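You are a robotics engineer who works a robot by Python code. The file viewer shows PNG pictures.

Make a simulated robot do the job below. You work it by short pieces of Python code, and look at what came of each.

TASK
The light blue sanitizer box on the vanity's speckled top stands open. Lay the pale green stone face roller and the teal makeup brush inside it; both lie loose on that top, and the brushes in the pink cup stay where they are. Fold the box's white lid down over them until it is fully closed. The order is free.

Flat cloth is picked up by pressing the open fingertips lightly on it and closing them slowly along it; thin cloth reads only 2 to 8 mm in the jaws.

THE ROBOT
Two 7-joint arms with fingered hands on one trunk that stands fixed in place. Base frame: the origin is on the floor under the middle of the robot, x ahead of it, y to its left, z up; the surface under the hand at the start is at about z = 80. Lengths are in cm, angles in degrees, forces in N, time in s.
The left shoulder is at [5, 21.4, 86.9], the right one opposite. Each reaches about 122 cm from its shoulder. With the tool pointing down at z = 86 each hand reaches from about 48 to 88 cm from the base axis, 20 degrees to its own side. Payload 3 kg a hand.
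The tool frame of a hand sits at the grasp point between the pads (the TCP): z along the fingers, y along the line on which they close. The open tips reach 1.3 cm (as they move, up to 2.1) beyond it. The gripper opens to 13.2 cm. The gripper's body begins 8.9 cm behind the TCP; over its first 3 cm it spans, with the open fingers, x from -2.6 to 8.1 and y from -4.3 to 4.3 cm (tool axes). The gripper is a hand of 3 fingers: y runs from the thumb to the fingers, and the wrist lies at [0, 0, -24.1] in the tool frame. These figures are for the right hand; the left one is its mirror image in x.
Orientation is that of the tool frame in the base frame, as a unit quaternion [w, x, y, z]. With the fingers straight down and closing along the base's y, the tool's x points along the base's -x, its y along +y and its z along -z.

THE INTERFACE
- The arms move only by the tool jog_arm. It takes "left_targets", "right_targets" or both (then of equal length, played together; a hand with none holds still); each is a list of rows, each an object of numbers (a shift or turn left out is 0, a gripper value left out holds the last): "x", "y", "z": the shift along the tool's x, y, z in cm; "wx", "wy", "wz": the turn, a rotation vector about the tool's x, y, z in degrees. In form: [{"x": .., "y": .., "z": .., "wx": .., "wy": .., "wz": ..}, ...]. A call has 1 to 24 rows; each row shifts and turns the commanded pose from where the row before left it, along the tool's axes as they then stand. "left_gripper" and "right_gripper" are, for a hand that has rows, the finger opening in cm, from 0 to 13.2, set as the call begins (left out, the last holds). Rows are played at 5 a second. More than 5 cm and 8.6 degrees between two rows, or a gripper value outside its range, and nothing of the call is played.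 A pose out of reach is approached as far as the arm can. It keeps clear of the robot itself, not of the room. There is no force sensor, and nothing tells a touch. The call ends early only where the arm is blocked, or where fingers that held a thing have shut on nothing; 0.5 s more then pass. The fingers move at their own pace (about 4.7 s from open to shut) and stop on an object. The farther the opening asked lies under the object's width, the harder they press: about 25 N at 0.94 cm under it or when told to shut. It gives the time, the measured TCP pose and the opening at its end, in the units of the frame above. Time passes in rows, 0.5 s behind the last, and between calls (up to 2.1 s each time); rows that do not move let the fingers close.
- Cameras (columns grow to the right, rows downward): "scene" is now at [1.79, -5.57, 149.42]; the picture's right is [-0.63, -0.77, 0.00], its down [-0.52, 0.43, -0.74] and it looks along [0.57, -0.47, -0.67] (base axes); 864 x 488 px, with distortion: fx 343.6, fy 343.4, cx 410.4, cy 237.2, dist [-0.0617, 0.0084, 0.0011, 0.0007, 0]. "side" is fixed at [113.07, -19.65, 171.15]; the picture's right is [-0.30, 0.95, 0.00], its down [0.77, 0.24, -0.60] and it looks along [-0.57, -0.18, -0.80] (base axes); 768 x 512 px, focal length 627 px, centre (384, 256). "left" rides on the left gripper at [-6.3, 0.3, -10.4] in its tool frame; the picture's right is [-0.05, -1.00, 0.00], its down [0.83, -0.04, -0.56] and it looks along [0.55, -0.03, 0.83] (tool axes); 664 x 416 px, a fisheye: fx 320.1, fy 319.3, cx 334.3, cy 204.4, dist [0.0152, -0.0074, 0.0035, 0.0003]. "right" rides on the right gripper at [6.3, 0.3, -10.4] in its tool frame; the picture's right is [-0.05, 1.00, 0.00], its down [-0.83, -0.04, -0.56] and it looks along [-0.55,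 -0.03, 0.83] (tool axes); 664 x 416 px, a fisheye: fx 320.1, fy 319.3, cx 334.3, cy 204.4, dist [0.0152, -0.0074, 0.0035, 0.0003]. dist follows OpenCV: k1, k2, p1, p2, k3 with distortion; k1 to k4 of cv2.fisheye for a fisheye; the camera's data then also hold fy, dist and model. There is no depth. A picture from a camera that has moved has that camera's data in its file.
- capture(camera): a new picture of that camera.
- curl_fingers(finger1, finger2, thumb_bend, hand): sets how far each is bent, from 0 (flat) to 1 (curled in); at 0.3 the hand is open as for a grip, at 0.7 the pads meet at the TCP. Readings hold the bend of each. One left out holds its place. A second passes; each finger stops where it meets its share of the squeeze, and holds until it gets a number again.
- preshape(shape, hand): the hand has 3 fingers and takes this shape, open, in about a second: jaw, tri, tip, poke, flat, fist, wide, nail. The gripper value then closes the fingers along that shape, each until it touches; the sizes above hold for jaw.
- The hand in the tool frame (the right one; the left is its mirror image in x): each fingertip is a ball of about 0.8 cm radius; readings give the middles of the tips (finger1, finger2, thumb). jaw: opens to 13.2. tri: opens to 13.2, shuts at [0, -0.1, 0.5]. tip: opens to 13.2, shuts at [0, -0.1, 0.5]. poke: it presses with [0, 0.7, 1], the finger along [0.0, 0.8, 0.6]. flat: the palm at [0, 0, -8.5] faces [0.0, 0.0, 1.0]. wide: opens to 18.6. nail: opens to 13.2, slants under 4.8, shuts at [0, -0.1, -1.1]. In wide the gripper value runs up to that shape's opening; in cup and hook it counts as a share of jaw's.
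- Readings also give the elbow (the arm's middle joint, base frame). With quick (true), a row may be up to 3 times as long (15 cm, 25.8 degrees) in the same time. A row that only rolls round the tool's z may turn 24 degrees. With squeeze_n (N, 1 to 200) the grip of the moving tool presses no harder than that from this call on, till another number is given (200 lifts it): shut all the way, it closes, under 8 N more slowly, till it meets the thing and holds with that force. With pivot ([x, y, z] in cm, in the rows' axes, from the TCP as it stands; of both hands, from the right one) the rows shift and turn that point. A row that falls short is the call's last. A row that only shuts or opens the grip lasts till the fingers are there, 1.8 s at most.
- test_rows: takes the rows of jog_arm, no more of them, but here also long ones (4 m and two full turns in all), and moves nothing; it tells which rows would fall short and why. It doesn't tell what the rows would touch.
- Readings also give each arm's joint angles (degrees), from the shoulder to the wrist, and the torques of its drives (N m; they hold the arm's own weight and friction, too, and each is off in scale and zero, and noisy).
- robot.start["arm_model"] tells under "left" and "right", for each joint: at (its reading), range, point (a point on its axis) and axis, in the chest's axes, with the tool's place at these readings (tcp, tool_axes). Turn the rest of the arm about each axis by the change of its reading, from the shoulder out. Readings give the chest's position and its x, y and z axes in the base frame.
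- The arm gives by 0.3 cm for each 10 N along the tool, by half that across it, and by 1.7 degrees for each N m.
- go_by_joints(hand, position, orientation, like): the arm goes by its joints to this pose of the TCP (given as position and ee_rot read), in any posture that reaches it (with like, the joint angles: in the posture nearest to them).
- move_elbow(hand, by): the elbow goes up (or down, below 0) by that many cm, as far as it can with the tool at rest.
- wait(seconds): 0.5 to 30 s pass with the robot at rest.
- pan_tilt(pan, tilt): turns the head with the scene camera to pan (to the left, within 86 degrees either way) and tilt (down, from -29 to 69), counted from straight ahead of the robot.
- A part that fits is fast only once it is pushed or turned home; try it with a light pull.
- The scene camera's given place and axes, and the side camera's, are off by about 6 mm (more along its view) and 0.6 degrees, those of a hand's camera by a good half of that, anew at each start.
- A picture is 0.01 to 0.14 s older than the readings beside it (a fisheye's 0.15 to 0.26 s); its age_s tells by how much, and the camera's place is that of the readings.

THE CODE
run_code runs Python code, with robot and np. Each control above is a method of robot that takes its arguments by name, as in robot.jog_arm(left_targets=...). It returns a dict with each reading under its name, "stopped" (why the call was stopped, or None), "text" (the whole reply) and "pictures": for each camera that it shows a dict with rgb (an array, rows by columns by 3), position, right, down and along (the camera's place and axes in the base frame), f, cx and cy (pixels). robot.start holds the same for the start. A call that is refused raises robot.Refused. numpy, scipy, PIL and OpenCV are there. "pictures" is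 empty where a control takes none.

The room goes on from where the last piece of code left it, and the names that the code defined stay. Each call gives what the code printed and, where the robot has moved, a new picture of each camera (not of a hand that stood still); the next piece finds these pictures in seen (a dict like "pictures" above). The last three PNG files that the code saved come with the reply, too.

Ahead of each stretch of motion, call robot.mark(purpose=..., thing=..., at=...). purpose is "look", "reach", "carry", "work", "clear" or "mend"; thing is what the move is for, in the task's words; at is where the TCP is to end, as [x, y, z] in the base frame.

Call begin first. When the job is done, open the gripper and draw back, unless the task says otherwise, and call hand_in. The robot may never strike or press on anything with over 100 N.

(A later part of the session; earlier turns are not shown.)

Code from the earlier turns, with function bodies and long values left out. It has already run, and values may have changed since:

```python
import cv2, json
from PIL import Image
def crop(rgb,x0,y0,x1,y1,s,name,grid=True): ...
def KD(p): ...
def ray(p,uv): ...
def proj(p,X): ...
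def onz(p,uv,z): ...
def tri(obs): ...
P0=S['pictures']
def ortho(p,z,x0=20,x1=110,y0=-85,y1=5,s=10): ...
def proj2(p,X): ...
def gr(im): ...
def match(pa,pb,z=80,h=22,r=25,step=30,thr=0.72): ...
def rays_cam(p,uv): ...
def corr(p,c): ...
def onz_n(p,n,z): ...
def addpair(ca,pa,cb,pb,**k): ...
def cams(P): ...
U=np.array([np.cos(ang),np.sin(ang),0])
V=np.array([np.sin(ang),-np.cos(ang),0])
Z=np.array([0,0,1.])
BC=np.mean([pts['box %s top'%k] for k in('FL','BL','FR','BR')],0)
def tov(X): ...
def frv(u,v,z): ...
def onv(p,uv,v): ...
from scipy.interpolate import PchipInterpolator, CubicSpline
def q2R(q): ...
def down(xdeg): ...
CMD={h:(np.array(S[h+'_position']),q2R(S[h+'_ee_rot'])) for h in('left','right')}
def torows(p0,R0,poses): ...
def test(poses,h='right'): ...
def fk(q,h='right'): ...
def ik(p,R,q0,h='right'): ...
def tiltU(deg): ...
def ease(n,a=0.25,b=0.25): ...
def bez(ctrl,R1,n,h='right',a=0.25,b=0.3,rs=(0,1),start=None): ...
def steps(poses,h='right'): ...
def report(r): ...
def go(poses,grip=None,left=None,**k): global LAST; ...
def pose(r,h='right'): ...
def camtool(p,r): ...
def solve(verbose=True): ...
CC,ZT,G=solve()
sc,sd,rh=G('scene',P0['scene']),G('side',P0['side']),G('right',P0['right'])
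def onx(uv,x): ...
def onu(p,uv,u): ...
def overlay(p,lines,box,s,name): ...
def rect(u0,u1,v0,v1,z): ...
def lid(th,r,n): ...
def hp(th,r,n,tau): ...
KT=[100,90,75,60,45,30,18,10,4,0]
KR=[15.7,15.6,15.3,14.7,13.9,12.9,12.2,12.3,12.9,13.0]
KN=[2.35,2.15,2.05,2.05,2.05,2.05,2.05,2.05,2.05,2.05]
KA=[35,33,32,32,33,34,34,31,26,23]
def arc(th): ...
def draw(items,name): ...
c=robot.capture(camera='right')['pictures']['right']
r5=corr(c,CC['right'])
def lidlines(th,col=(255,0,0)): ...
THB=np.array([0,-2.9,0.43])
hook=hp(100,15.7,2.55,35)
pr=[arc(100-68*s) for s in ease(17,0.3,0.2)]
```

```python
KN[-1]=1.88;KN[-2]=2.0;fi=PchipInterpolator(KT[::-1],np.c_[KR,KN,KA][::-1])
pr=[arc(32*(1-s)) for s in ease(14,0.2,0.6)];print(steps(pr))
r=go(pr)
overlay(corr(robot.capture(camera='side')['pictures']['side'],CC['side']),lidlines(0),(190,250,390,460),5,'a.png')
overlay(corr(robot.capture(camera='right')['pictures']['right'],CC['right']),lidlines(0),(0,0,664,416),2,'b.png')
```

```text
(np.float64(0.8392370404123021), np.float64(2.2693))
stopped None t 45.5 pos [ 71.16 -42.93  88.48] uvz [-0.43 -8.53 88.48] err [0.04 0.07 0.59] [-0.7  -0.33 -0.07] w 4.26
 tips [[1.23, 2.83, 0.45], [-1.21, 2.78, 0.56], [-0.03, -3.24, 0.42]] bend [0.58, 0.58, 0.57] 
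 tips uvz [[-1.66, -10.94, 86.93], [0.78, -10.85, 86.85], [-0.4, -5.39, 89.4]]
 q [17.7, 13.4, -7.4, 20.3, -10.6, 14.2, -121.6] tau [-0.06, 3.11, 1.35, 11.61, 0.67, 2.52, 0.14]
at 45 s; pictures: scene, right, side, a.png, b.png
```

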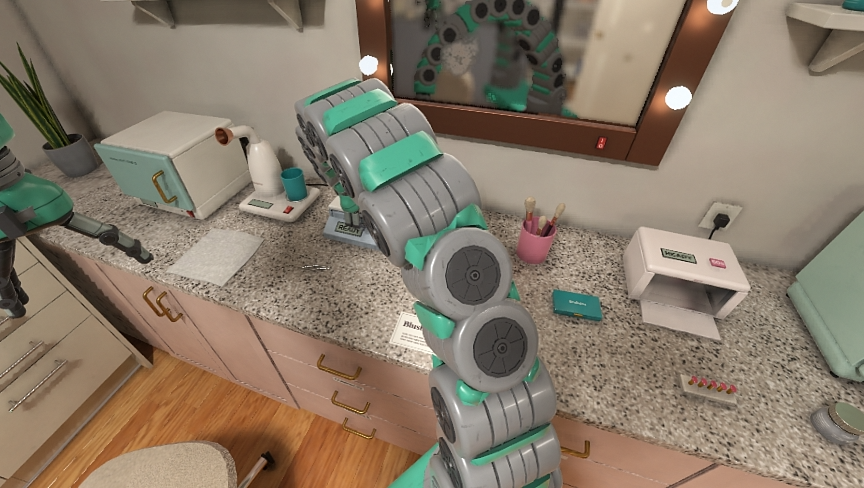

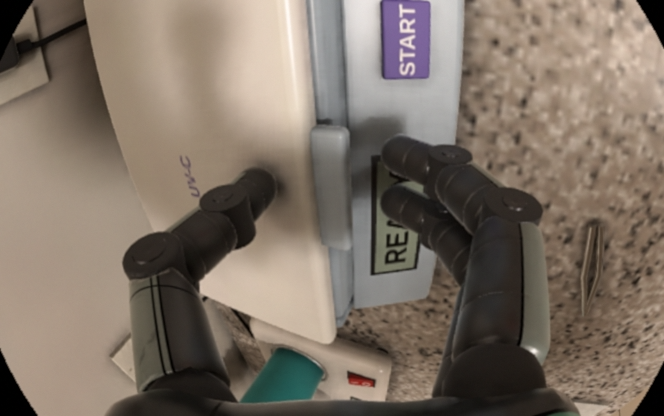

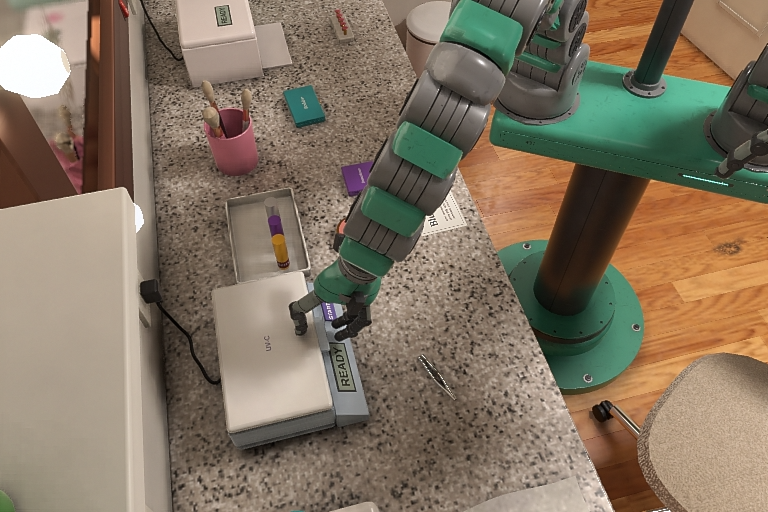

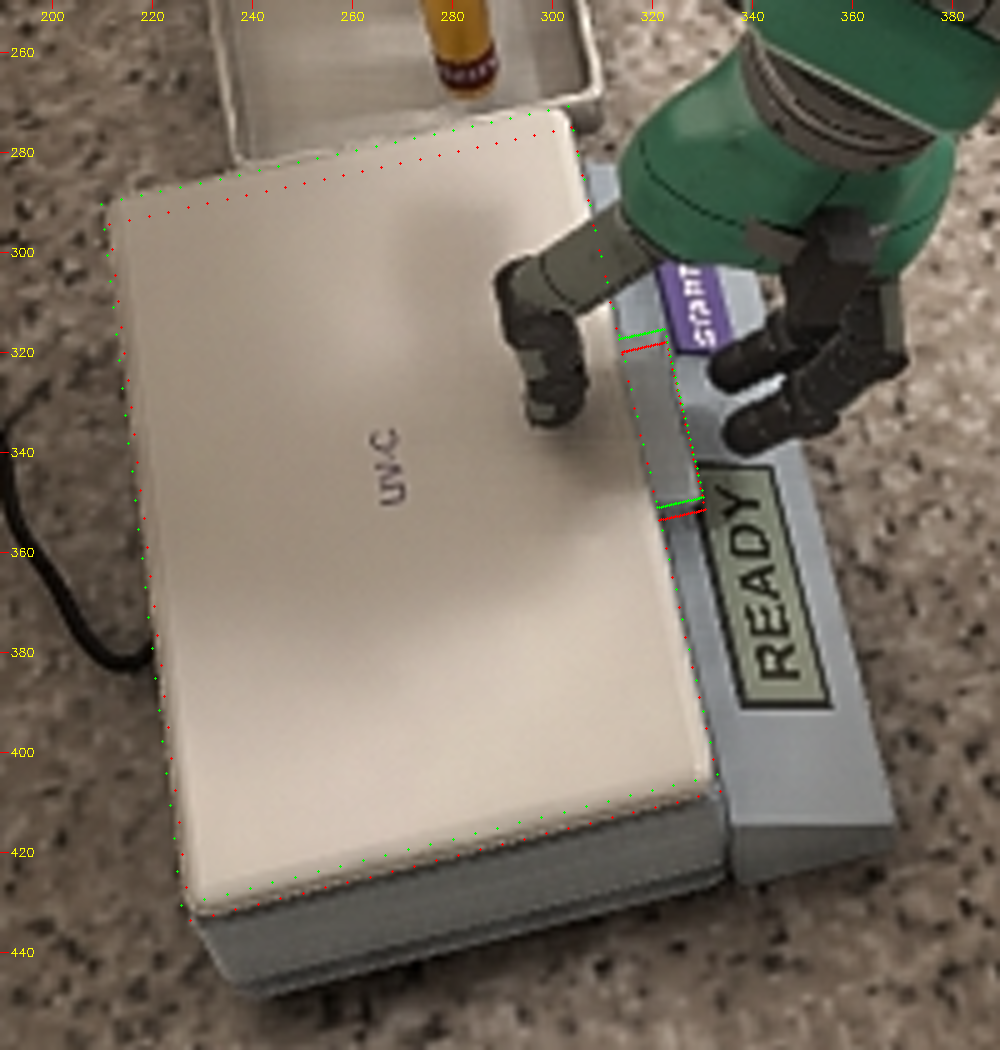

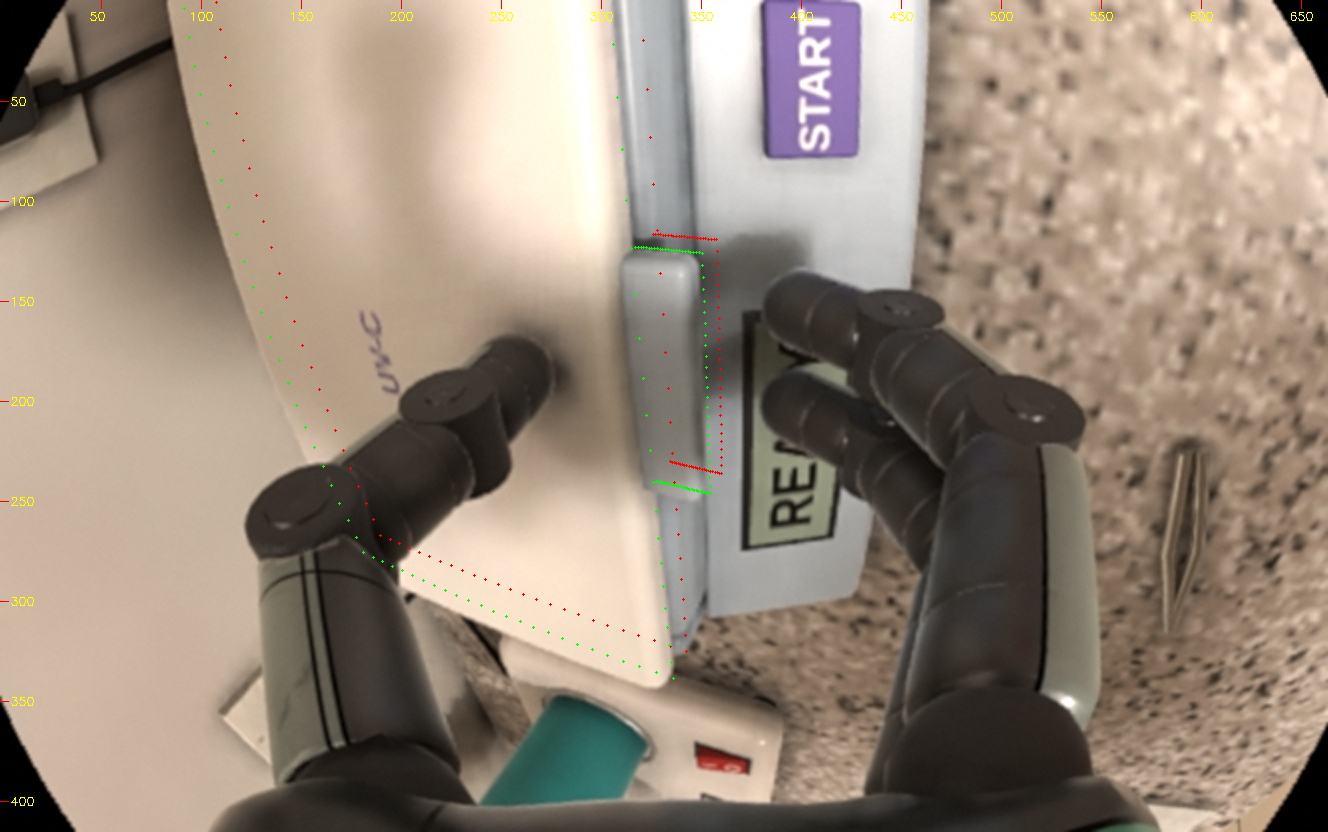

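```python
from scipy.ndimage import map_coordinates, gaussian_filter1d
ims=[robot.capture(camera='side')['pictures']['side'] for _ in range(4)]
s6=corr(ims[0],CC['side']);s6['rgb']=np.mean([i['rgb'] for i in ims],0).astype(np.uint8)
r6=corr(robot.capture(camera='right')['pictures']['right'],CC['right'])
def elev(p,u,v0=-9,v1=9,z0=82,z1=92,s=50):
    vs=np.arange(v0,v1,1/s);zs=np.arange(z1,z0,-1/s);VV,ZZ=np.meshgrid(vs,zs)
    X=BC+u*U+VV.reshape(-1,1)*V+ZZ.reshape(-1,1)*Z
    uv=proj2(p,X).astype(np.float32).reshape(VV.shape+(2,));im=cv2.remap(p['rgb'],uv[...,0],uv[...,1],cv2.INTER_CUBIC)
    for z in range(z0+1,z1):
        im[int((z1-z)*s),::8]=(255,0,0);cv2.putText(im,str(z),(2,int((z1-z)*s)),0,.45,(255,255,0),1)
    return im
Image.fromarray(np.vstack([np.hstack([elev(s6,-11.7),elev(sd,-11.7)]),np.hstack([elev(s6,11.85),elev(r6,11.75)])])).save('a.png')
crop(r6['rgb'],180,220,400,370,5,'b.png')
```

```text
at 45 s; pictures: a.png, b.png
```

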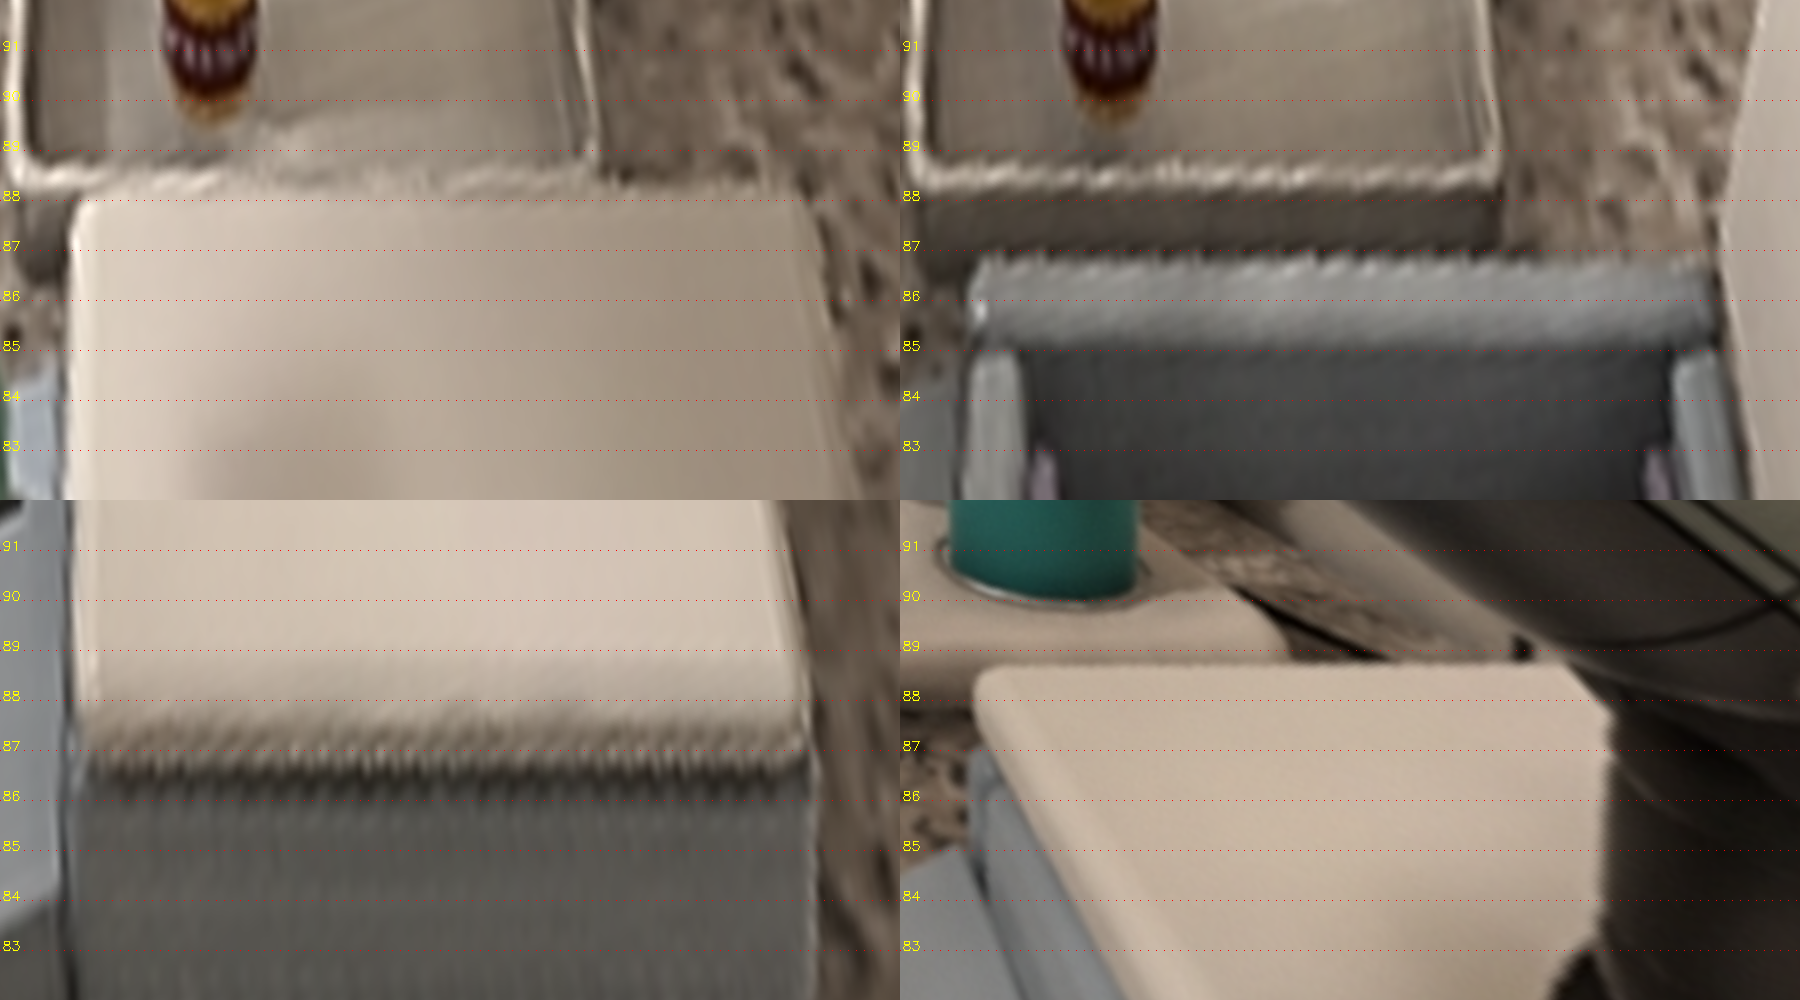

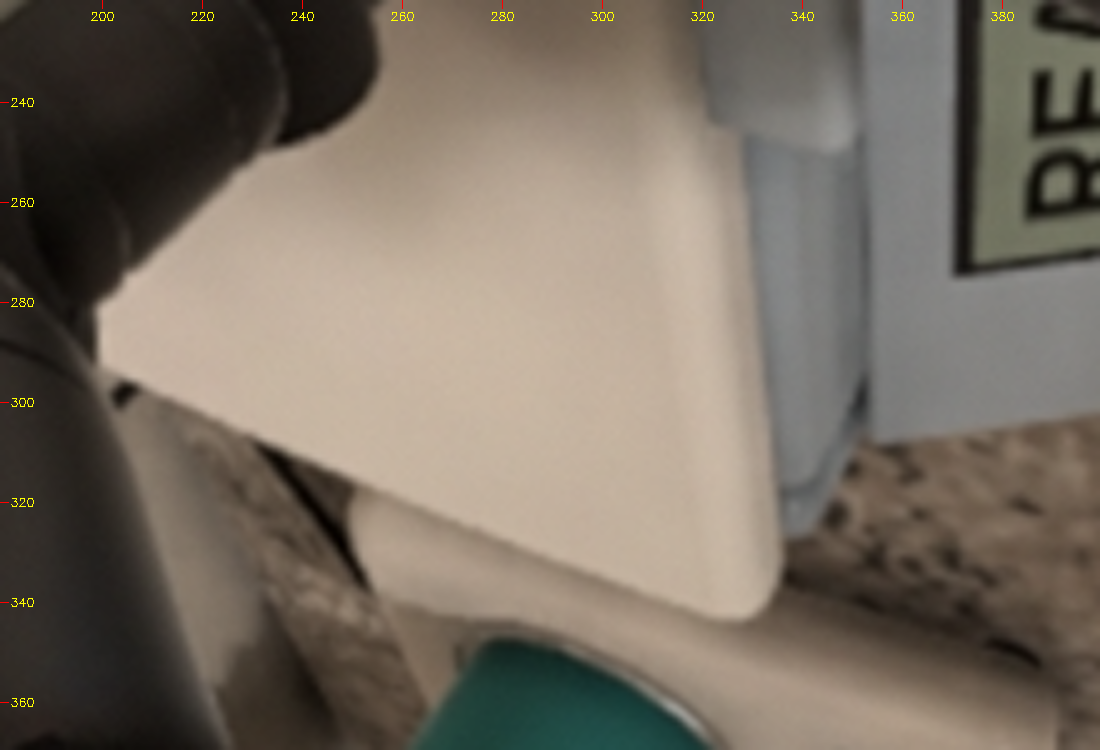

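```python
p0,R0=CMD['right'];end=frv(-3,-19,105)
pr=bez([p0+R0.apply([0,0,-6])+[0,0,3],end],R0,13,a=0.25,b=0.35);print(steps(pr))
t=test(pr)
if 'every row' in t['text']:
    robot.mark(purpose='clear',thing="sanitizer box's white lid",at=[float(x) for x in end])
    r=go(pr,13.2)
    s7=corr(robot.capture(camera='side')['pictures']['side'],CC['side']);r7=corr(robot.capture(camera='right')['pictures']['right'],CC['right'])
    Image.fromarray(np.vstack([np.hstack([elev(s7,-11.7),elev(s6,-11.7)]),np.hstack([elev(s7,11.85),elev(r7,11.75)])])).save('a.png')
    Image.fromarray(np.hstack([P0['side']['rgb'],s7['rgb']])).save('b.png')
```

```text
(np.float64(2.2494855367394564), np.float64(0.0))
every row is in reach
right fingertips at the last pose, as now bent (base frame): [[61.2, -34.0, 103.4], [63.2, -32.7, 103.4], [65.1, -38.0, 105.8]]
stopped None t 48.6 pos [ 63.31 -35.34 104.96] uvz [ -3.04 -19.13 104.96] err [-0.11  0.09 -0.04] [-0.1   0.22 -0.05] w 13.04
 tips [[1.18, 7.36, 0.56], [-1.25, 7.41, 0.46], [-0.09, -7.53, 0.35]] bend [0.3, 0.3, 0.31] 
 tips uvz [[-4.23, -25.69, 101.58], [-1.8, -25.77, 101.64], [-2.95, -12.06, 107.58]]
 q [9.7, 6.7, -5.7, 21.3, -9.0, 20.3, -123.1] tau [-0.47, -14.3, 0.93, -5.06, -0.54, -0.06, 0.06]
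at 49 s; pictures: scene, right, side, a.png, b.png
```

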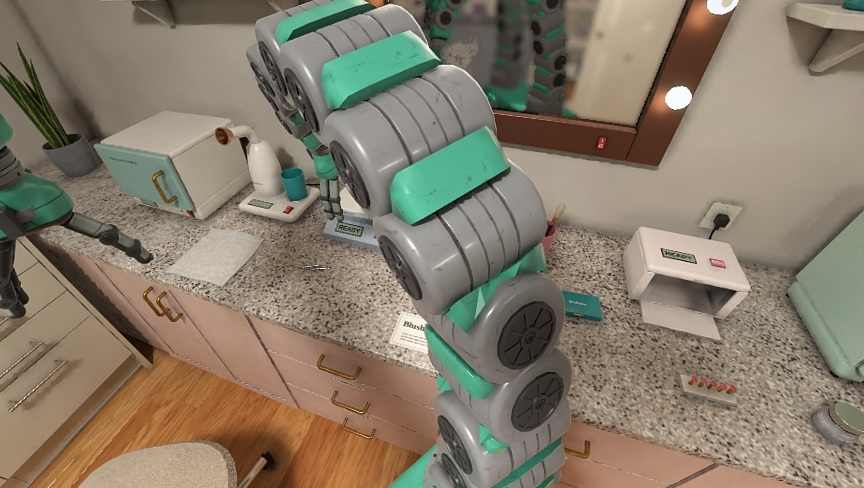

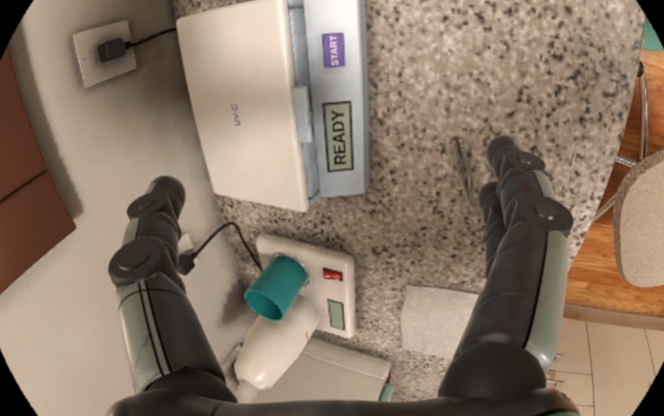

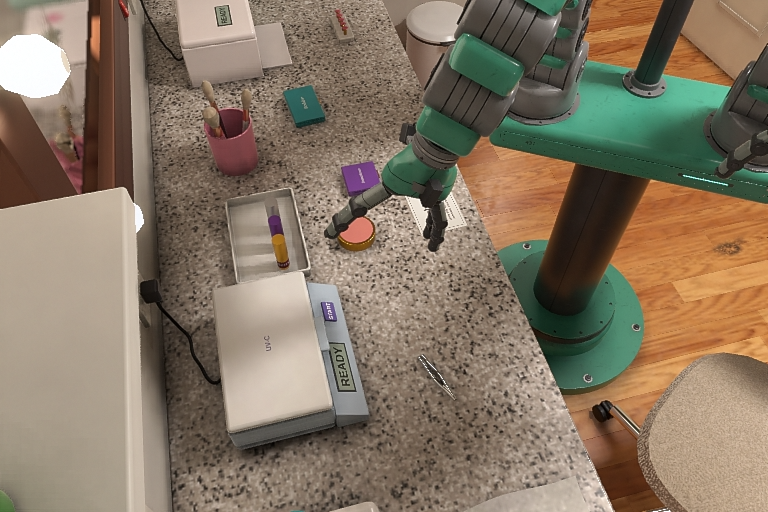

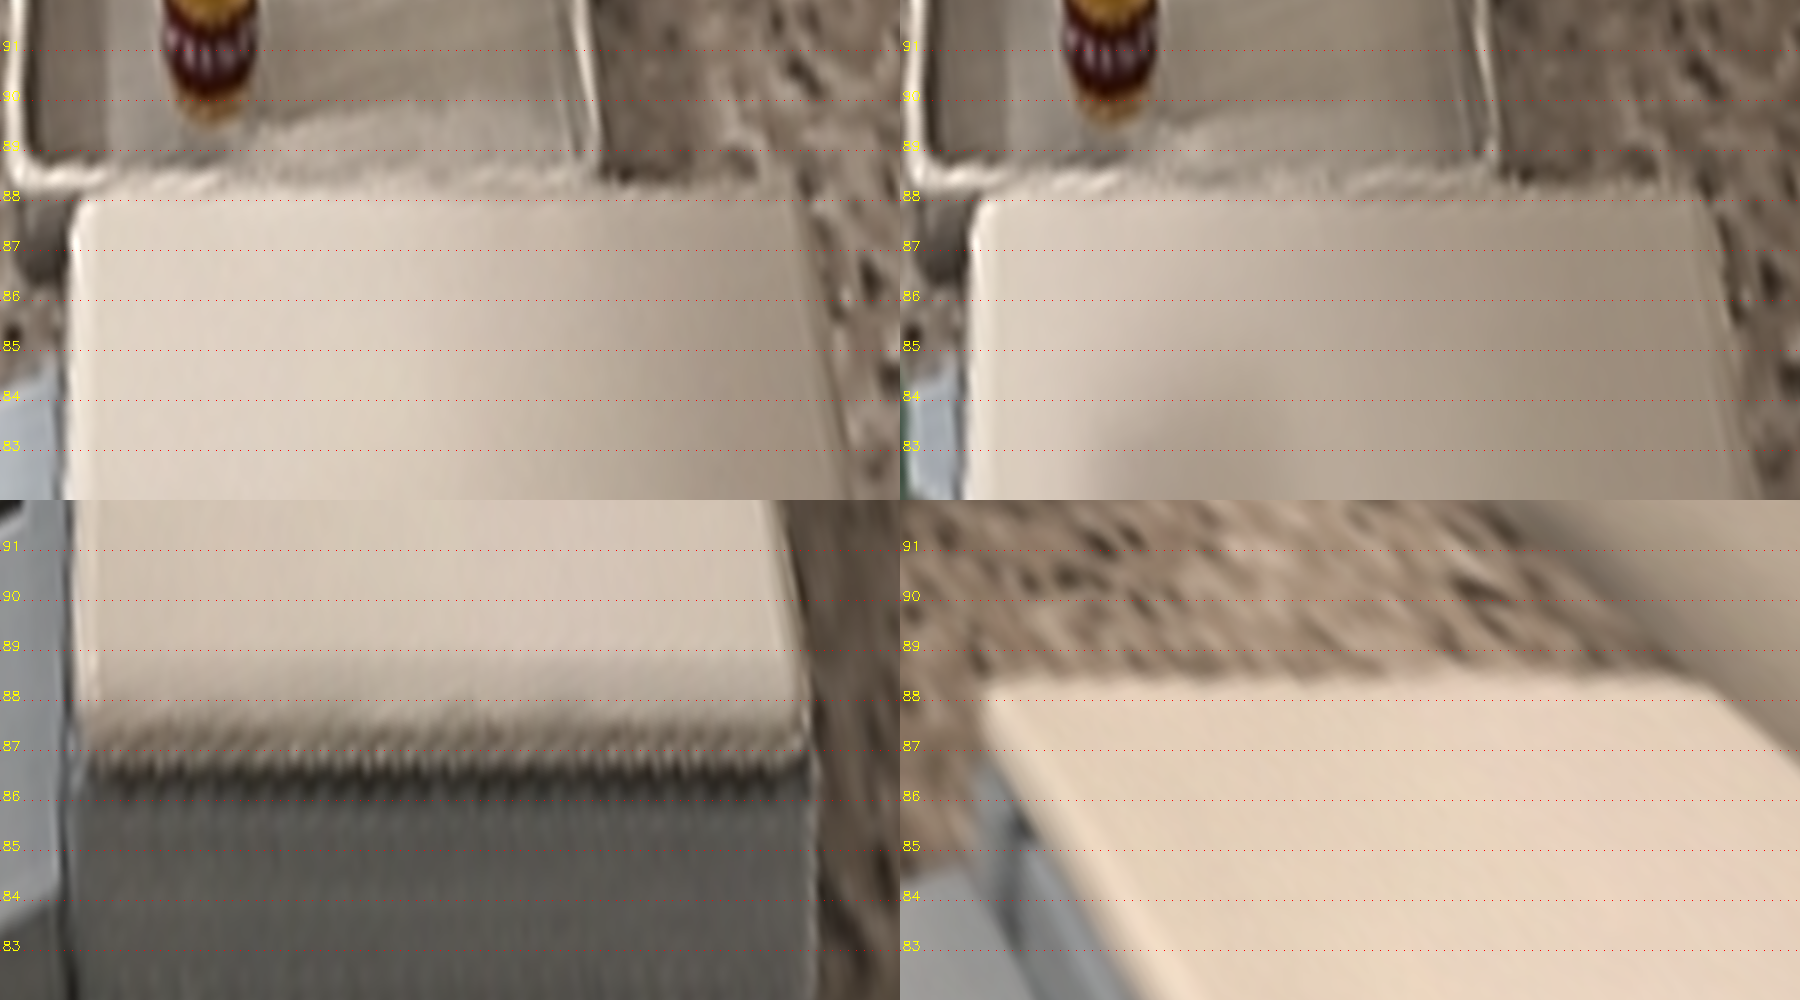

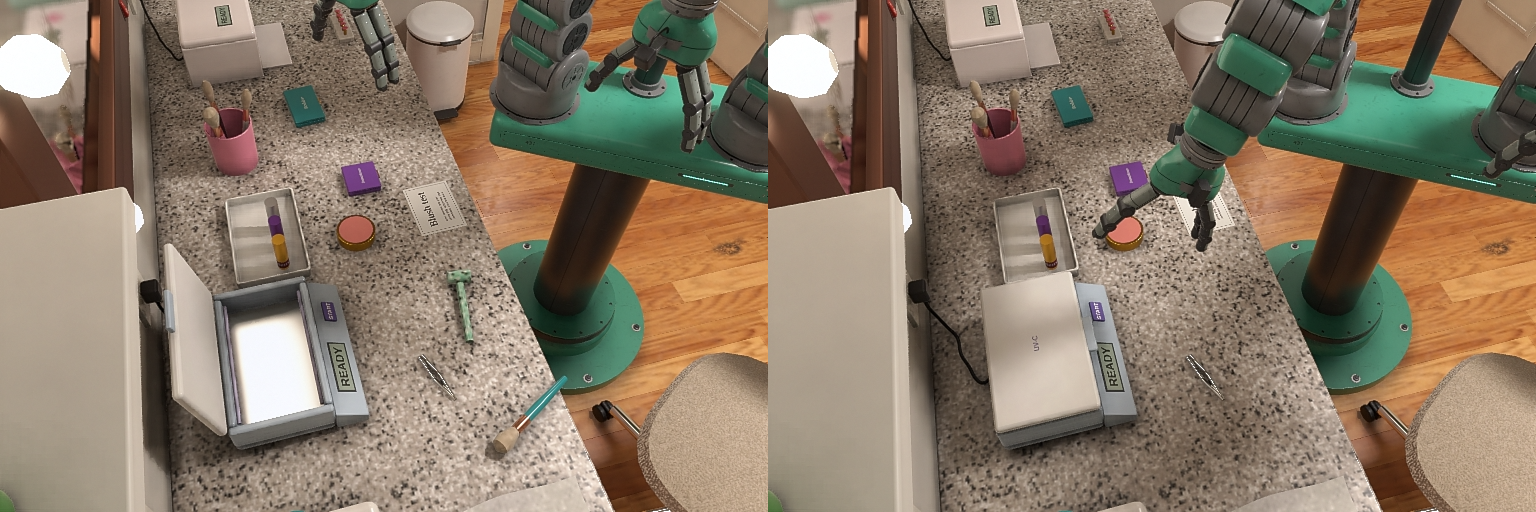

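Request:
hand_in()

```text
Handed in.
```

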